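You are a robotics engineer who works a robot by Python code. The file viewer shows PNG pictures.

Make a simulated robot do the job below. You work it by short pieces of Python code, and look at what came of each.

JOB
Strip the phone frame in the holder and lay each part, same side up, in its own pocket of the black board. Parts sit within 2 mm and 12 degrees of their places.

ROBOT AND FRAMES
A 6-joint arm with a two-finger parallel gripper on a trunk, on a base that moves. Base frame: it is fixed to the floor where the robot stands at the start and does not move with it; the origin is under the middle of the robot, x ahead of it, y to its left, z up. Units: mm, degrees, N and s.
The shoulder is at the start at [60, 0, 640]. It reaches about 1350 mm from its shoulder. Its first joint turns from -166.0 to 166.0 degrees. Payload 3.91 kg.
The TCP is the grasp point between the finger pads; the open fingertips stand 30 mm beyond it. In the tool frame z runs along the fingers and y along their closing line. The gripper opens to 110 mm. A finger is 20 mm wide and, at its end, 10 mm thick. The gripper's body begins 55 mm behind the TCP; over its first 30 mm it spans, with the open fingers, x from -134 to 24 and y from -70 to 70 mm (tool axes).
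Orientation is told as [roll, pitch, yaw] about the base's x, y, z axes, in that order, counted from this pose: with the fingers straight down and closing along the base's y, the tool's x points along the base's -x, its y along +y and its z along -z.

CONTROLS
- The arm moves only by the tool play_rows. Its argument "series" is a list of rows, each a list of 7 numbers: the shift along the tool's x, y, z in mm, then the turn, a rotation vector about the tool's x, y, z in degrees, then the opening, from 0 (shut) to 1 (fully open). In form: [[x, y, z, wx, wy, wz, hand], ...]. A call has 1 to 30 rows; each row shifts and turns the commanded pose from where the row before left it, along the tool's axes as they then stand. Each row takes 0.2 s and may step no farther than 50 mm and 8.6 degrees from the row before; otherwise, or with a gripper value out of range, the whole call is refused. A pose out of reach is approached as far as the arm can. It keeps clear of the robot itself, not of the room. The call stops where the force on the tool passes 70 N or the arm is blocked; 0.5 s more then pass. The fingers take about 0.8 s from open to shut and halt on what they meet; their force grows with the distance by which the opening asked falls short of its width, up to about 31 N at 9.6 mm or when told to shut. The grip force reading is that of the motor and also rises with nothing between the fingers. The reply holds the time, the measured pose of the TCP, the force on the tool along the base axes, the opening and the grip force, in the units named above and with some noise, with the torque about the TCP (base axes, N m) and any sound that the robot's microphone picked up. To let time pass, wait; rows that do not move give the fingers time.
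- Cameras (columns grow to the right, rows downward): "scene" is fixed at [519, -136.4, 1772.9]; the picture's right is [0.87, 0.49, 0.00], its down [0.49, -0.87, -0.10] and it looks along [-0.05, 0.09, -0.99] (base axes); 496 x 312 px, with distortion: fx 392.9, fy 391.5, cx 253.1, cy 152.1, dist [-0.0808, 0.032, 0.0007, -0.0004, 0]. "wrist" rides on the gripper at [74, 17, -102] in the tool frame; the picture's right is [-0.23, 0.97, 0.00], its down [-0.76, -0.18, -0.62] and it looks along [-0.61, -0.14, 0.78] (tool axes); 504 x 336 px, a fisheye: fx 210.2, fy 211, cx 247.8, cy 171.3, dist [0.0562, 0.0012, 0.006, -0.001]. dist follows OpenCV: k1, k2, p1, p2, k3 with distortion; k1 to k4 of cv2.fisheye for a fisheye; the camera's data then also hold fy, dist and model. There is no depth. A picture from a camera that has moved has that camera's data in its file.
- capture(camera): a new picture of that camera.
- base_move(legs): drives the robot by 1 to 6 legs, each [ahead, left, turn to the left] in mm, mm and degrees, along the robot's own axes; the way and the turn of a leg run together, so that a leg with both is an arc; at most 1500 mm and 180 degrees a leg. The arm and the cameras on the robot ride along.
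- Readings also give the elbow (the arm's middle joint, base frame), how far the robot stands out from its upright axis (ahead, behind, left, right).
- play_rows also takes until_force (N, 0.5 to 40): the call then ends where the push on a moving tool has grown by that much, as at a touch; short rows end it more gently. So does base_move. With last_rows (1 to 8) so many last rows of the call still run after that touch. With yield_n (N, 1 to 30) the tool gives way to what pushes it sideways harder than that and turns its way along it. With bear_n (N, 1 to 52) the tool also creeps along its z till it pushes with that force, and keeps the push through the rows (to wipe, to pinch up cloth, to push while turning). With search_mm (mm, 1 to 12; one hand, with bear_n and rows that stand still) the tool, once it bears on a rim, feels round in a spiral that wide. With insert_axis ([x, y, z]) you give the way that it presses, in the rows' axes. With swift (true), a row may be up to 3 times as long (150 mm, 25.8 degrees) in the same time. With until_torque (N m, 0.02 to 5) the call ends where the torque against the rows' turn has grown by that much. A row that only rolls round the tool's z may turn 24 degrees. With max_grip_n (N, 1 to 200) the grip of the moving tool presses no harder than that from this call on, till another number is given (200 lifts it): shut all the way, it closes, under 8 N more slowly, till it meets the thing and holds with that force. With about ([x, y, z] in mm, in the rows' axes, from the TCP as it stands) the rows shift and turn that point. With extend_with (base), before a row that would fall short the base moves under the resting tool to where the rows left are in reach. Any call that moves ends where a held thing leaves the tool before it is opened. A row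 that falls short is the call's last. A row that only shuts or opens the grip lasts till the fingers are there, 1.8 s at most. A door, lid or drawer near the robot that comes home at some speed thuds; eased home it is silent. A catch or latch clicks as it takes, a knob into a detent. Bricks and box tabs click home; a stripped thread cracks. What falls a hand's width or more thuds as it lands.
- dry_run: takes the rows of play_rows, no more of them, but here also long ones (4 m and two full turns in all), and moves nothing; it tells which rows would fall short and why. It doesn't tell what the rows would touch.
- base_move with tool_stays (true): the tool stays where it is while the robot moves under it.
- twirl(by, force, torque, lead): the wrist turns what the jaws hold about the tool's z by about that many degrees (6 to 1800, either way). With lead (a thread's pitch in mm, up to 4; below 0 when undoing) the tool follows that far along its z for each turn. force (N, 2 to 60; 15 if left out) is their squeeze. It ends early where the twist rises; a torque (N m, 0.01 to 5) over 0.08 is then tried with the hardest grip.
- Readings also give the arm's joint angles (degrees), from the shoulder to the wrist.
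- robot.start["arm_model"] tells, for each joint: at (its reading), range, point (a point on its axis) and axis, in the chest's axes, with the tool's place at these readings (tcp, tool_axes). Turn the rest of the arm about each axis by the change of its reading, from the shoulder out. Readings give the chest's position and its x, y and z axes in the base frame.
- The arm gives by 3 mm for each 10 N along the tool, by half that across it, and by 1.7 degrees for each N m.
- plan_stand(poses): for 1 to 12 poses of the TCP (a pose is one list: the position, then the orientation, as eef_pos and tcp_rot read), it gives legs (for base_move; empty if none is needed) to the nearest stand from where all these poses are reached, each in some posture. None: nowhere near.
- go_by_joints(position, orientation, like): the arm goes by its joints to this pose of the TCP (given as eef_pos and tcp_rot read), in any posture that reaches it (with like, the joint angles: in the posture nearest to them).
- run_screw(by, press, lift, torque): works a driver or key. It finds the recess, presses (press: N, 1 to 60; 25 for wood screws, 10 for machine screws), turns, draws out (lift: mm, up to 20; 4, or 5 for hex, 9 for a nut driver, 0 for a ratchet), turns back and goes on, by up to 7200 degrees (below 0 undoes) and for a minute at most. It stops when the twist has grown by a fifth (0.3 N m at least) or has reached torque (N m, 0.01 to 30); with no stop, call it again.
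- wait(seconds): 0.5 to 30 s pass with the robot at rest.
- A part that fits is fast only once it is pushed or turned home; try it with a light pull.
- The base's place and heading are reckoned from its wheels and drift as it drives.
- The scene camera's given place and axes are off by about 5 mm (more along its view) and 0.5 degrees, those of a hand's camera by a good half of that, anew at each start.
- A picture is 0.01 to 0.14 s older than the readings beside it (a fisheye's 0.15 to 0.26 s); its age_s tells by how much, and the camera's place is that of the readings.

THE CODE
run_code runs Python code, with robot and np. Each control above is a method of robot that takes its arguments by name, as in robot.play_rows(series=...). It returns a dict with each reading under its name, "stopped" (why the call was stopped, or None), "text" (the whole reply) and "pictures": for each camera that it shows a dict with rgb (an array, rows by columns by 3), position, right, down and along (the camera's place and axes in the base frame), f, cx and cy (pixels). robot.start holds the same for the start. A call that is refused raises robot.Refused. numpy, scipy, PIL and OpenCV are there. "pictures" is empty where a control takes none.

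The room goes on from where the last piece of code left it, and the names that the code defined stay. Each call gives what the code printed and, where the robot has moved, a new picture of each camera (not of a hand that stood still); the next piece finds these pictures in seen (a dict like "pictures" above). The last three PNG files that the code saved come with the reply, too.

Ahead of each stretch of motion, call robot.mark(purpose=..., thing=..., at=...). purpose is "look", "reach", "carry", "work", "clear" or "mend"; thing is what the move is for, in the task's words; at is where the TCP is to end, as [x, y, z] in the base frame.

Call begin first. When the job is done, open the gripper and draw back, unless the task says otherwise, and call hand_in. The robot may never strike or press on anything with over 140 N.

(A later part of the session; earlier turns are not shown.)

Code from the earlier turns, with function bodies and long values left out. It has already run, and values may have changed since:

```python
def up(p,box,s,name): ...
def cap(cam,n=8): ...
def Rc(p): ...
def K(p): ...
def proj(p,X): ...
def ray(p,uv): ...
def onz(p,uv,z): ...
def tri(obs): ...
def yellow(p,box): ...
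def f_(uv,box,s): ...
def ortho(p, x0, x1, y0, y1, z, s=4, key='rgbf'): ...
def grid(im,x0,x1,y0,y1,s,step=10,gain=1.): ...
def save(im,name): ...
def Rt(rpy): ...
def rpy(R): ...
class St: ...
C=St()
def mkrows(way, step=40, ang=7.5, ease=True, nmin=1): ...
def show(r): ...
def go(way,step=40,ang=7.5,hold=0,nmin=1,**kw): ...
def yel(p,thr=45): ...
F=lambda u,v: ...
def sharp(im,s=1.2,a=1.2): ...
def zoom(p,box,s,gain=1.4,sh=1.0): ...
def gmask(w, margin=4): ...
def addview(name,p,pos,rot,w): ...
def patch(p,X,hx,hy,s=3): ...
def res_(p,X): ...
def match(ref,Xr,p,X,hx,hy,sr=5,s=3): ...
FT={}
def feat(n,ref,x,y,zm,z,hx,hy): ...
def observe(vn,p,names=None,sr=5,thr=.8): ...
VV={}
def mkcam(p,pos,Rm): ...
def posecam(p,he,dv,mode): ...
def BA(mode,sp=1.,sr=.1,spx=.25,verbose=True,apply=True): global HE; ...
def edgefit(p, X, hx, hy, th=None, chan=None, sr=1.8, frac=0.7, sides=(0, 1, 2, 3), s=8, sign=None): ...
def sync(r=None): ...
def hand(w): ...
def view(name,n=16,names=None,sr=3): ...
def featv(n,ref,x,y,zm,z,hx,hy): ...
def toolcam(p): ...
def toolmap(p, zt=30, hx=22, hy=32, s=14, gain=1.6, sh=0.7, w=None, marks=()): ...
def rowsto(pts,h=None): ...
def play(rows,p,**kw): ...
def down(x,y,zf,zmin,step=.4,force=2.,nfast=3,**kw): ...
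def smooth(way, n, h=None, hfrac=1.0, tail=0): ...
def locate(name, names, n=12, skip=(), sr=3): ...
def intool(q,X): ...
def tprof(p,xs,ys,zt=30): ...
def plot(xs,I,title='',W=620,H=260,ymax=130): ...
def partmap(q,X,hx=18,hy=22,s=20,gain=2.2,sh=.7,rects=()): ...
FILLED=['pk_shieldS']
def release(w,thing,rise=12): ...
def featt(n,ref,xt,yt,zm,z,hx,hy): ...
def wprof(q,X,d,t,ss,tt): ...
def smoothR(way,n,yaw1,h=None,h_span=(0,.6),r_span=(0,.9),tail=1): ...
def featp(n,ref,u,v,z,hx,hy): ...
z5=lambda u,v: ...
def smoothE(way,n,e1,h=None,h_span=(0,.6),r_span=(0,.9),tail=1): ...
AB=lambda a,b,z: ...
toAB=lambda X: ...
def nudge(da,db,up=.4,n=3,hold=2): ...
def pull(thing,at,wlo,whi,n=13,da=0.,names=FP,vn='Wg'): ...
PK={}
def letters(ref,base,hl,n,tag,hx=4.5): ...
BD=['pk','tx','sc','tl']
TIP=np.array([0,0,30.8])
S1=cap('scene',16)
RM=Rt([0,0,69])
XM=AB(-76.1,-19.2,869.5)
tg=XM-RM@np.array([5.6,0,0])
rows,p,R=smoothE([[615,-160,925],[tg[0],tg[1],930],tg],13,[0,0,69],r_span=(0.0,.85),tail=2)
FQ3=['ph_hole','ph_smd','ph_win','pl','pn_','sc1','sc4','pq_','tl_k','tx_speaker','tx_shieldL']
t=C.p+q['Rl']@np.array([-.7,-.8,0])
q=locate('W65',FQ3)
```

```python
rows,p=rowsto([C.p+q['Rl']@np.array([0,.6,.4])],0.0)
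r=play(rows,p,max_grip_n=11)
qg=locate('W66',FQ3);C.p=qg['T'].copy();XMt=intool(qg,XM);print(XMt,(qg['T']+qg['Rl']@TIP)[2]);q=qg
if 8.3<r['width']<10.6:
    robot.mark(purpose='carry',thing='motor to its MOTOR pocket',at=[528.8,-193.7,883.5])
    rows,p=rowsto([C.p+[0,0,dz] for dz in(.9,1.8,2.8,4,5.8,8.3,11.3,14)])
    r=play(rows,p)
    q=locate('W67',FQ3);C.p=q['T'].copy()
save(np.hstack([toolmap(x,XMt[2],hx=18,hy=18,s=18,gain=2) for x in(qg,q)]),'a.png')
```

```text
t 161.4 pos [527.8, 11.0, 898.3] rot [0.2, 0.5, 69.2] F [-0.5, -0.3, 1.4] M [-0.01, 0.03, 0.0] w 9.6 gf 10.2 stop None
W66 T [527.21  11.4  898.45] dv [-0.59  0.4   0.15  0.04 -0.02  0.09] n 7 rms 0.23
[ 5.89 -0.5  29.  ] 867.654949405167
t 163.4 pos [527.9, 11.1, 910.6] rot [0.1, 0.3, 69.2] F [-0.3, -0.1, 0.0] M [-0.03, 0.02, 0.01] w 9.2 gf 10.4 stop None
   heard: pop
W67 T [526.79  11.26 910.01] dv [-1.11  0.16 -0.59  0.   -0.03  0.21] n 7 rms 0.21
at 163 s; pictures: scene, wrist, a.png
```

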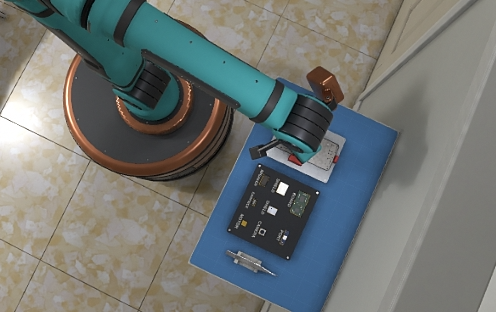

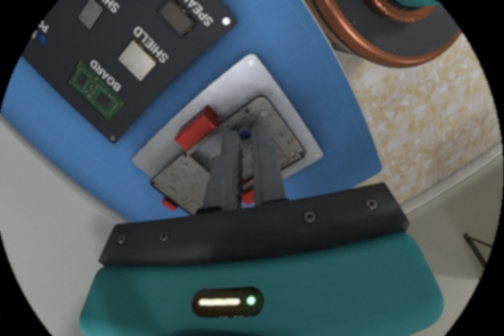

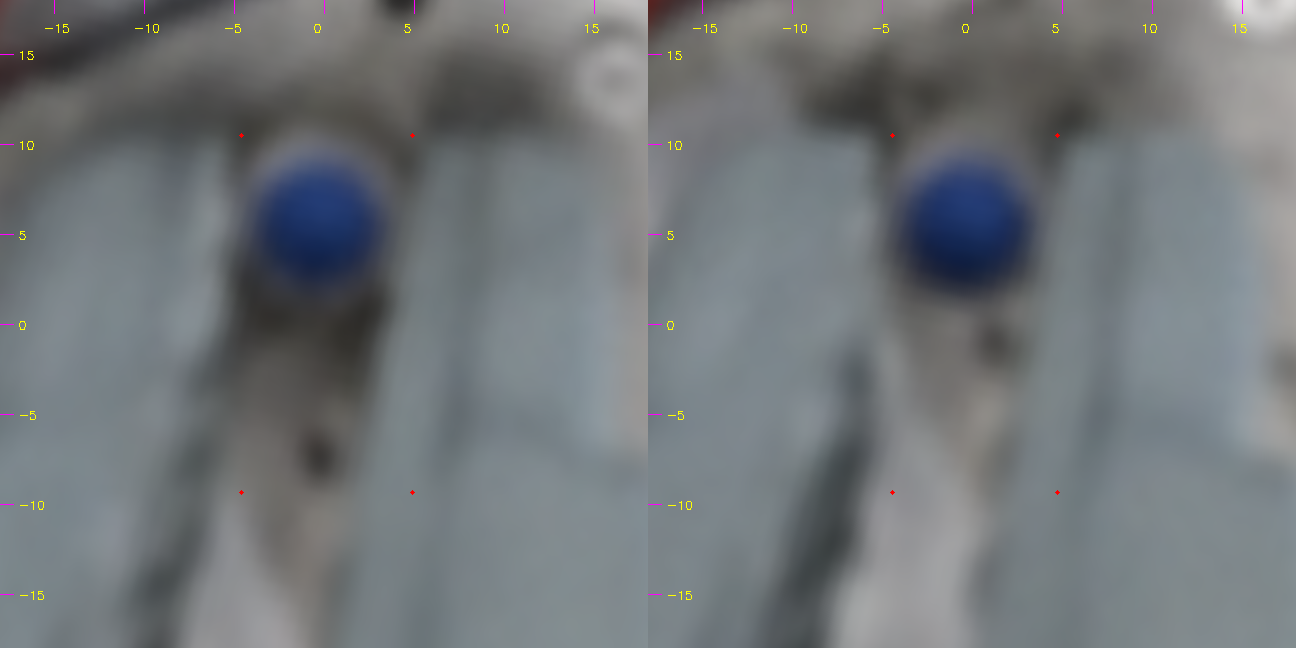

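```python
XMt=np.array([5.6,-.3,29.0]);C.R=Rt([.1,.25,69.3])
tg=PK['motor']-C.R@XMt;tg[2]=888.5
rows,p=smooth([[527,-50,921],[tg[0],tg[1],916],tg],13,tail=2)
r=play(rows,p)
q=locate('W68',BD,skip=FILLED+['pk_motor']);C.p=q['T'].copy()
d=toAB(q['T']+q['Rl']@XMt)-toAB(PK['motor']);print('part - pocket',d,rpy(q['Rl']))
save(toolmap(q,29,hx=18,hy=18,s=18,gain=2.5),'a.png')
```

```text
t 166.5 pos [529.4, -194.1, 890.9] rot [0.1, 0.3, 69.2] F [0.0, 1.2, 0.3] M [-0.01, -0.02, -0.02] w 9.2 gf 9.8 stop None
W68 T [ 528.63 -194.14  889.88] dv [-0.77 -0.04 -1.02  0.02  0.02  0.07] n 6 rms 0.15
part - pocket [ 0.02 -0.48 10.48] [ 0.13  0.28 69.27]
at 167 s; pictures: scene, wrist, a.png
```

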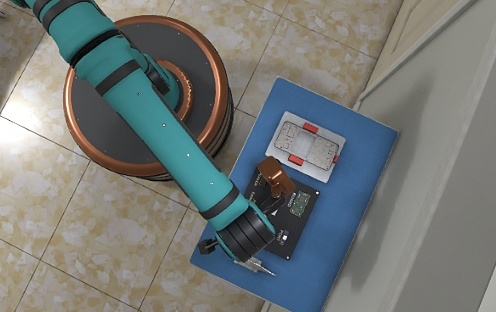

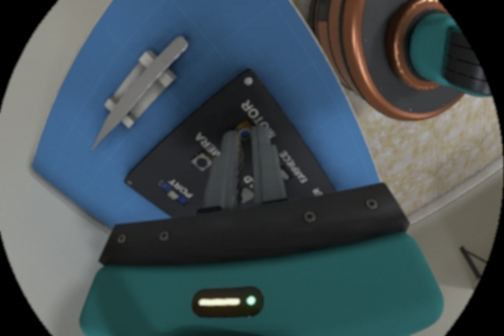

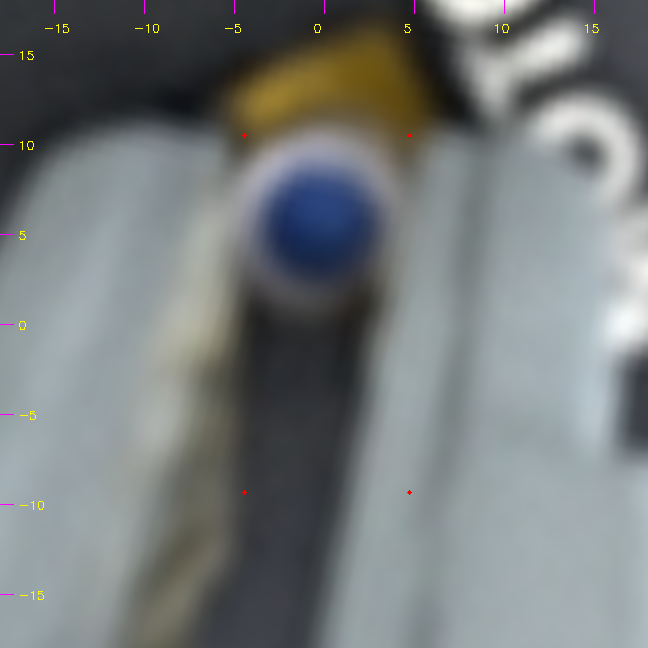

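```python
t=C.p.copy()
r=down(t[0],t[1],885.8,880,step=.4,nfast=2,force=2.2)
q=locate('W69',BD,skip=FILLED+['pk_motor']);C.p=q['T'].copy()
d=toAB(q['T']+q['Rl']@XMt)-toAB(PK['motor']);tz=(q['T']+q['Rl']@TIP)[2];print('part - pocket',d,'tip z',tz)
if np.abs(d[:2]).max()<.9 and tz<853:
    r=release(14.5,'motor');FILLED.append('pk_motor')
    q=locate('W70',BD,skip=FILLED);C.p=q['T'].copy()
save(partmap(q,PK['motor']+[0,0,3.4],hx=14,hy=16,s=22,gain=2.6,rects=[(5,5)]),'a.png')
```

```text
t 169.2 pos [529.2, -192.9, 882.3] rot [0.1, 0.3, 69.1] F [0.2, -0.3, 1.4] M [-0.02, 0.02, -0.03] w 9.2 gf 9.7 stop stopped in row 11: the force on the tool changed by as much as was asked; the commanded pose now lies on the row's line, as far along as the tool got
W69 T [ 528.58 -194.08  883.27] dv [-0.62 -1.18  0.97  0.01 -0.07  0.11] n 6 rms 0.16
part - pocket [ 0.01 -0.43  3.87] tip z 852.4688632863927
t 171.0 pos [529.5, -192.5, 896.1] rot [0.2, 0.3, 69.1] F [-0.7, -0.4, 0.3] M [-0.01, 0.0, -0.02] w 14.2 gf 0.0 stop None
W70 T [ 528.21 -193.55  894.55] dv [-1.29 -1.05 -1.55 -0.01 -0.02  0.16] n 7 rms 0.17
at 171 s; pictures: scene, wrist, a.png
```

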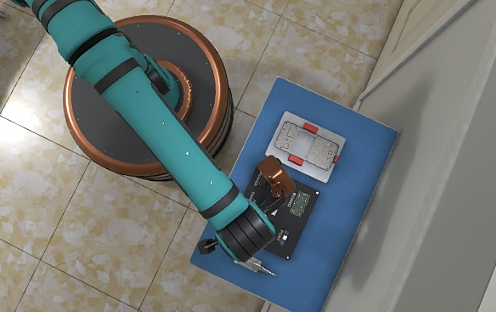

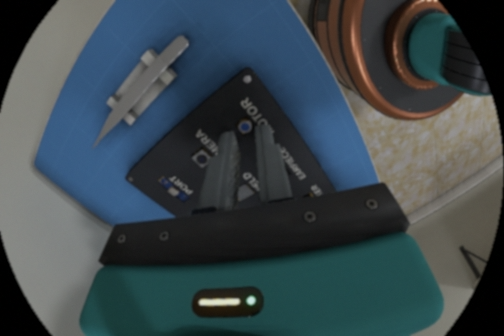

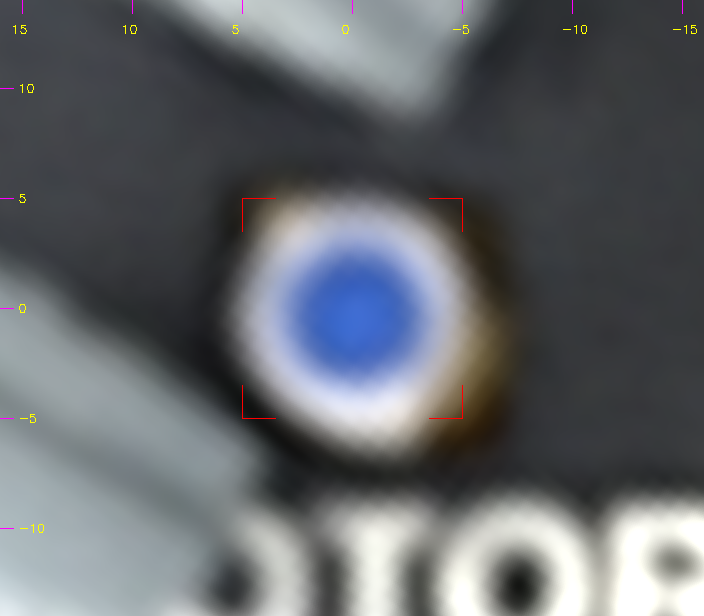

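```python
robot.mark(purpose='clear',thing='black board and parts',at=[535,-175,985])
rows,p=smooth([[528.5,-193,950],[535,-175,985]],8,tail=1)
h0=C.h
for i,rw in enumerate(rows): rw[6]=float(h0+(1-h0)*min(1,max(0,(i-1)/5)))
r=play(rows,p,max_grip_n=200)
q=locate('W71',BD,skip=FILLED,n=30,sr=4)
b=(485,665,-240,-40)
save(grid(ortho(q,*b,853,5.5),*b,5.5,10,1.8),'a.png')
S2=cap('scene',20);up(S2,(215,95,360,285),5,'b.png')
# places and heights of the laid parts, from two-view fits
def pos2(n,ref,X,hx,hy,views):
    X=np.array(X,float);uv=proj(VV[ref],X);obs=[(VV[ref],uv)]
    for v in views:
        m=match(VV[ref],X,VV[v],X,hx,hy,2)
        if m and m[1]>.8: obs.append((VV[v],m[0]))
    if len(obs)>1: print(n,'top z',tri(obs)[0][2].round(1),len(obs))
for v in('W13','W33','W55','W61','W71'):
    print(v,'small',(lambda e:(toAB(e[0])[:2]-toAB(FT['pk_shieldS']['X'])[:2],e[1],np.median(e[2]).round(1)))(edgefit(VV[v],FT['pk_shieldS']['X']+[0,0,2.2],10,7.5,chan=[0,0,1])))
for v in('W33','W36','W58','W64','W65','W71'):
    print(v,'large',(lambda e:(toAB(e[0])[:2]-toAB(FT['pk_shieldL']['X'])[:2],e[1],np.median(e[2]).round(1)))(edgefit(VV[v],FT['pk_shieldL']['X']+[0,0,2.2],10,13,chan=[0,0,1])))
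```

```text
t 173.1 pos [536.3, -174.7, 986.4] rot [0.1, 0.0, 69.2] F [0.1, -0.4, 1.3] M [0.01, -0.04, -0.05] w 109.4 gf 0.1 stop None
W71 T [ 535.13 -175.42  985.46] dv [-1.17 -0.72 -0.94  0.01  0.04  0.02] n 31 rms 0.11
W13 small (array([ 0.06, -0.31]), array([20.59, 15.5 ]), np.float64(4.0))
W33 small (array([ 0.26, -0.3 ]), array([20.54, 15.57]), np.float64(4.1))
W55 small (array([-0.05, -0.26]), array([20.49, 15.38]), np.float64(3.8))
W61 small (array([ 0.17, -0.42]), array([20.58, 15.64]), np.float64(3.8))
W71 small (array([ 0.16, -0.31]), array([20.34, 15.47]), np.float64(3.5))
W33 large (array([ 0.55, -0.08]), array([20.57, 26.7 ]), np.float64(4.0))
W36 large (array([ 0.61, -0.14]), array([20.68, 26.73]), np.float64(3.5))
W58 large (array([0.43, 6.9 ]), array([20.63, 13.8 ]), np.float64(3.9))
W64 large (array([0.47, 0.41]), array([20.65, 26.59]), np.float64(4.0))
W65 large (array([0.47, 0.34]), array([20.66, 26.6 ]), np.float64(4.1))
W71 large (array([0.39, 0.04]), array([20.43, 26.38]), np.float64(3.5))
at 173 s; pictures: scene, wrist, a.png, b.png
```

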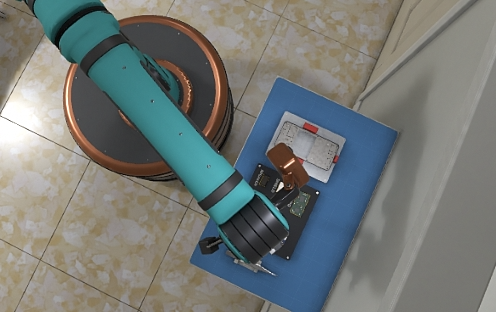

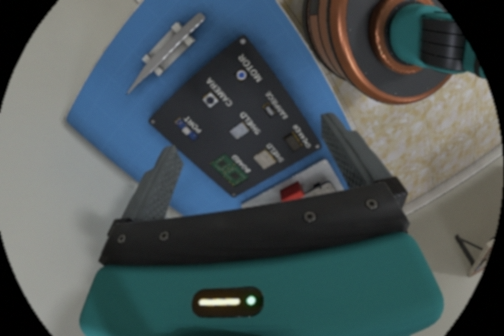

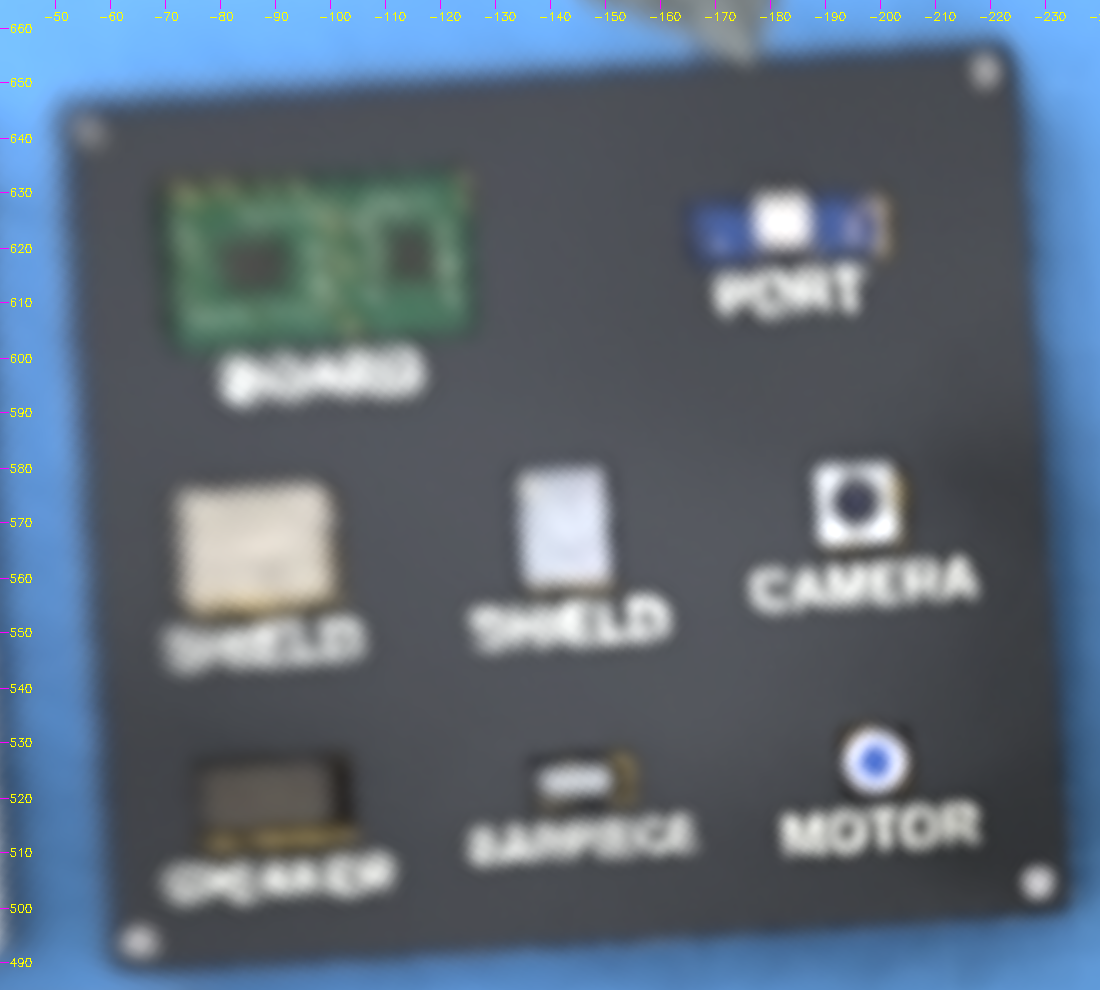

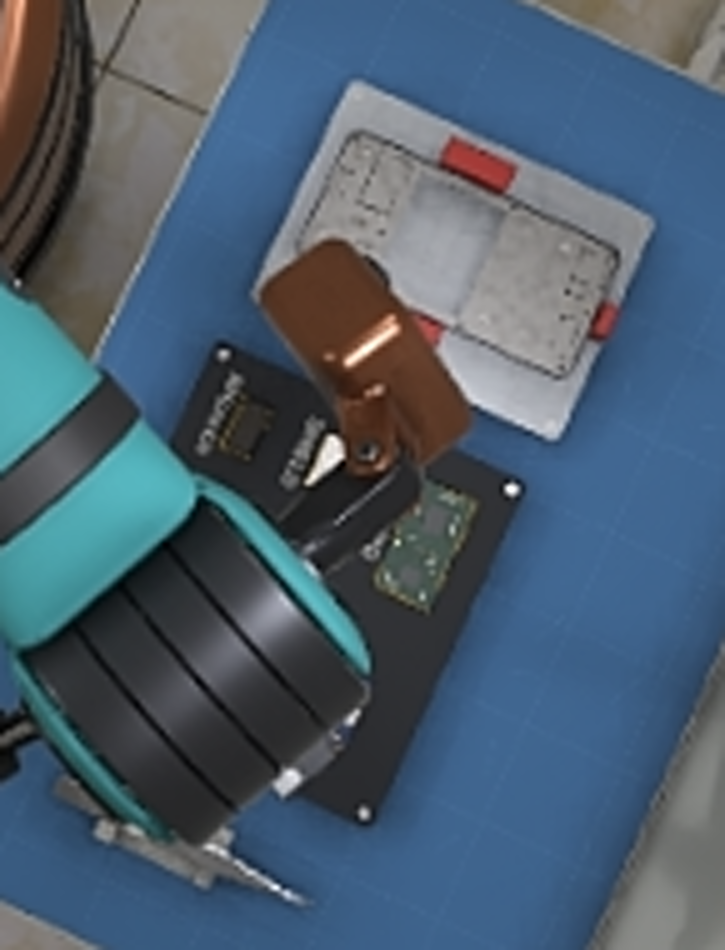

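Request:
hand_in()

```text
Handed in.
```

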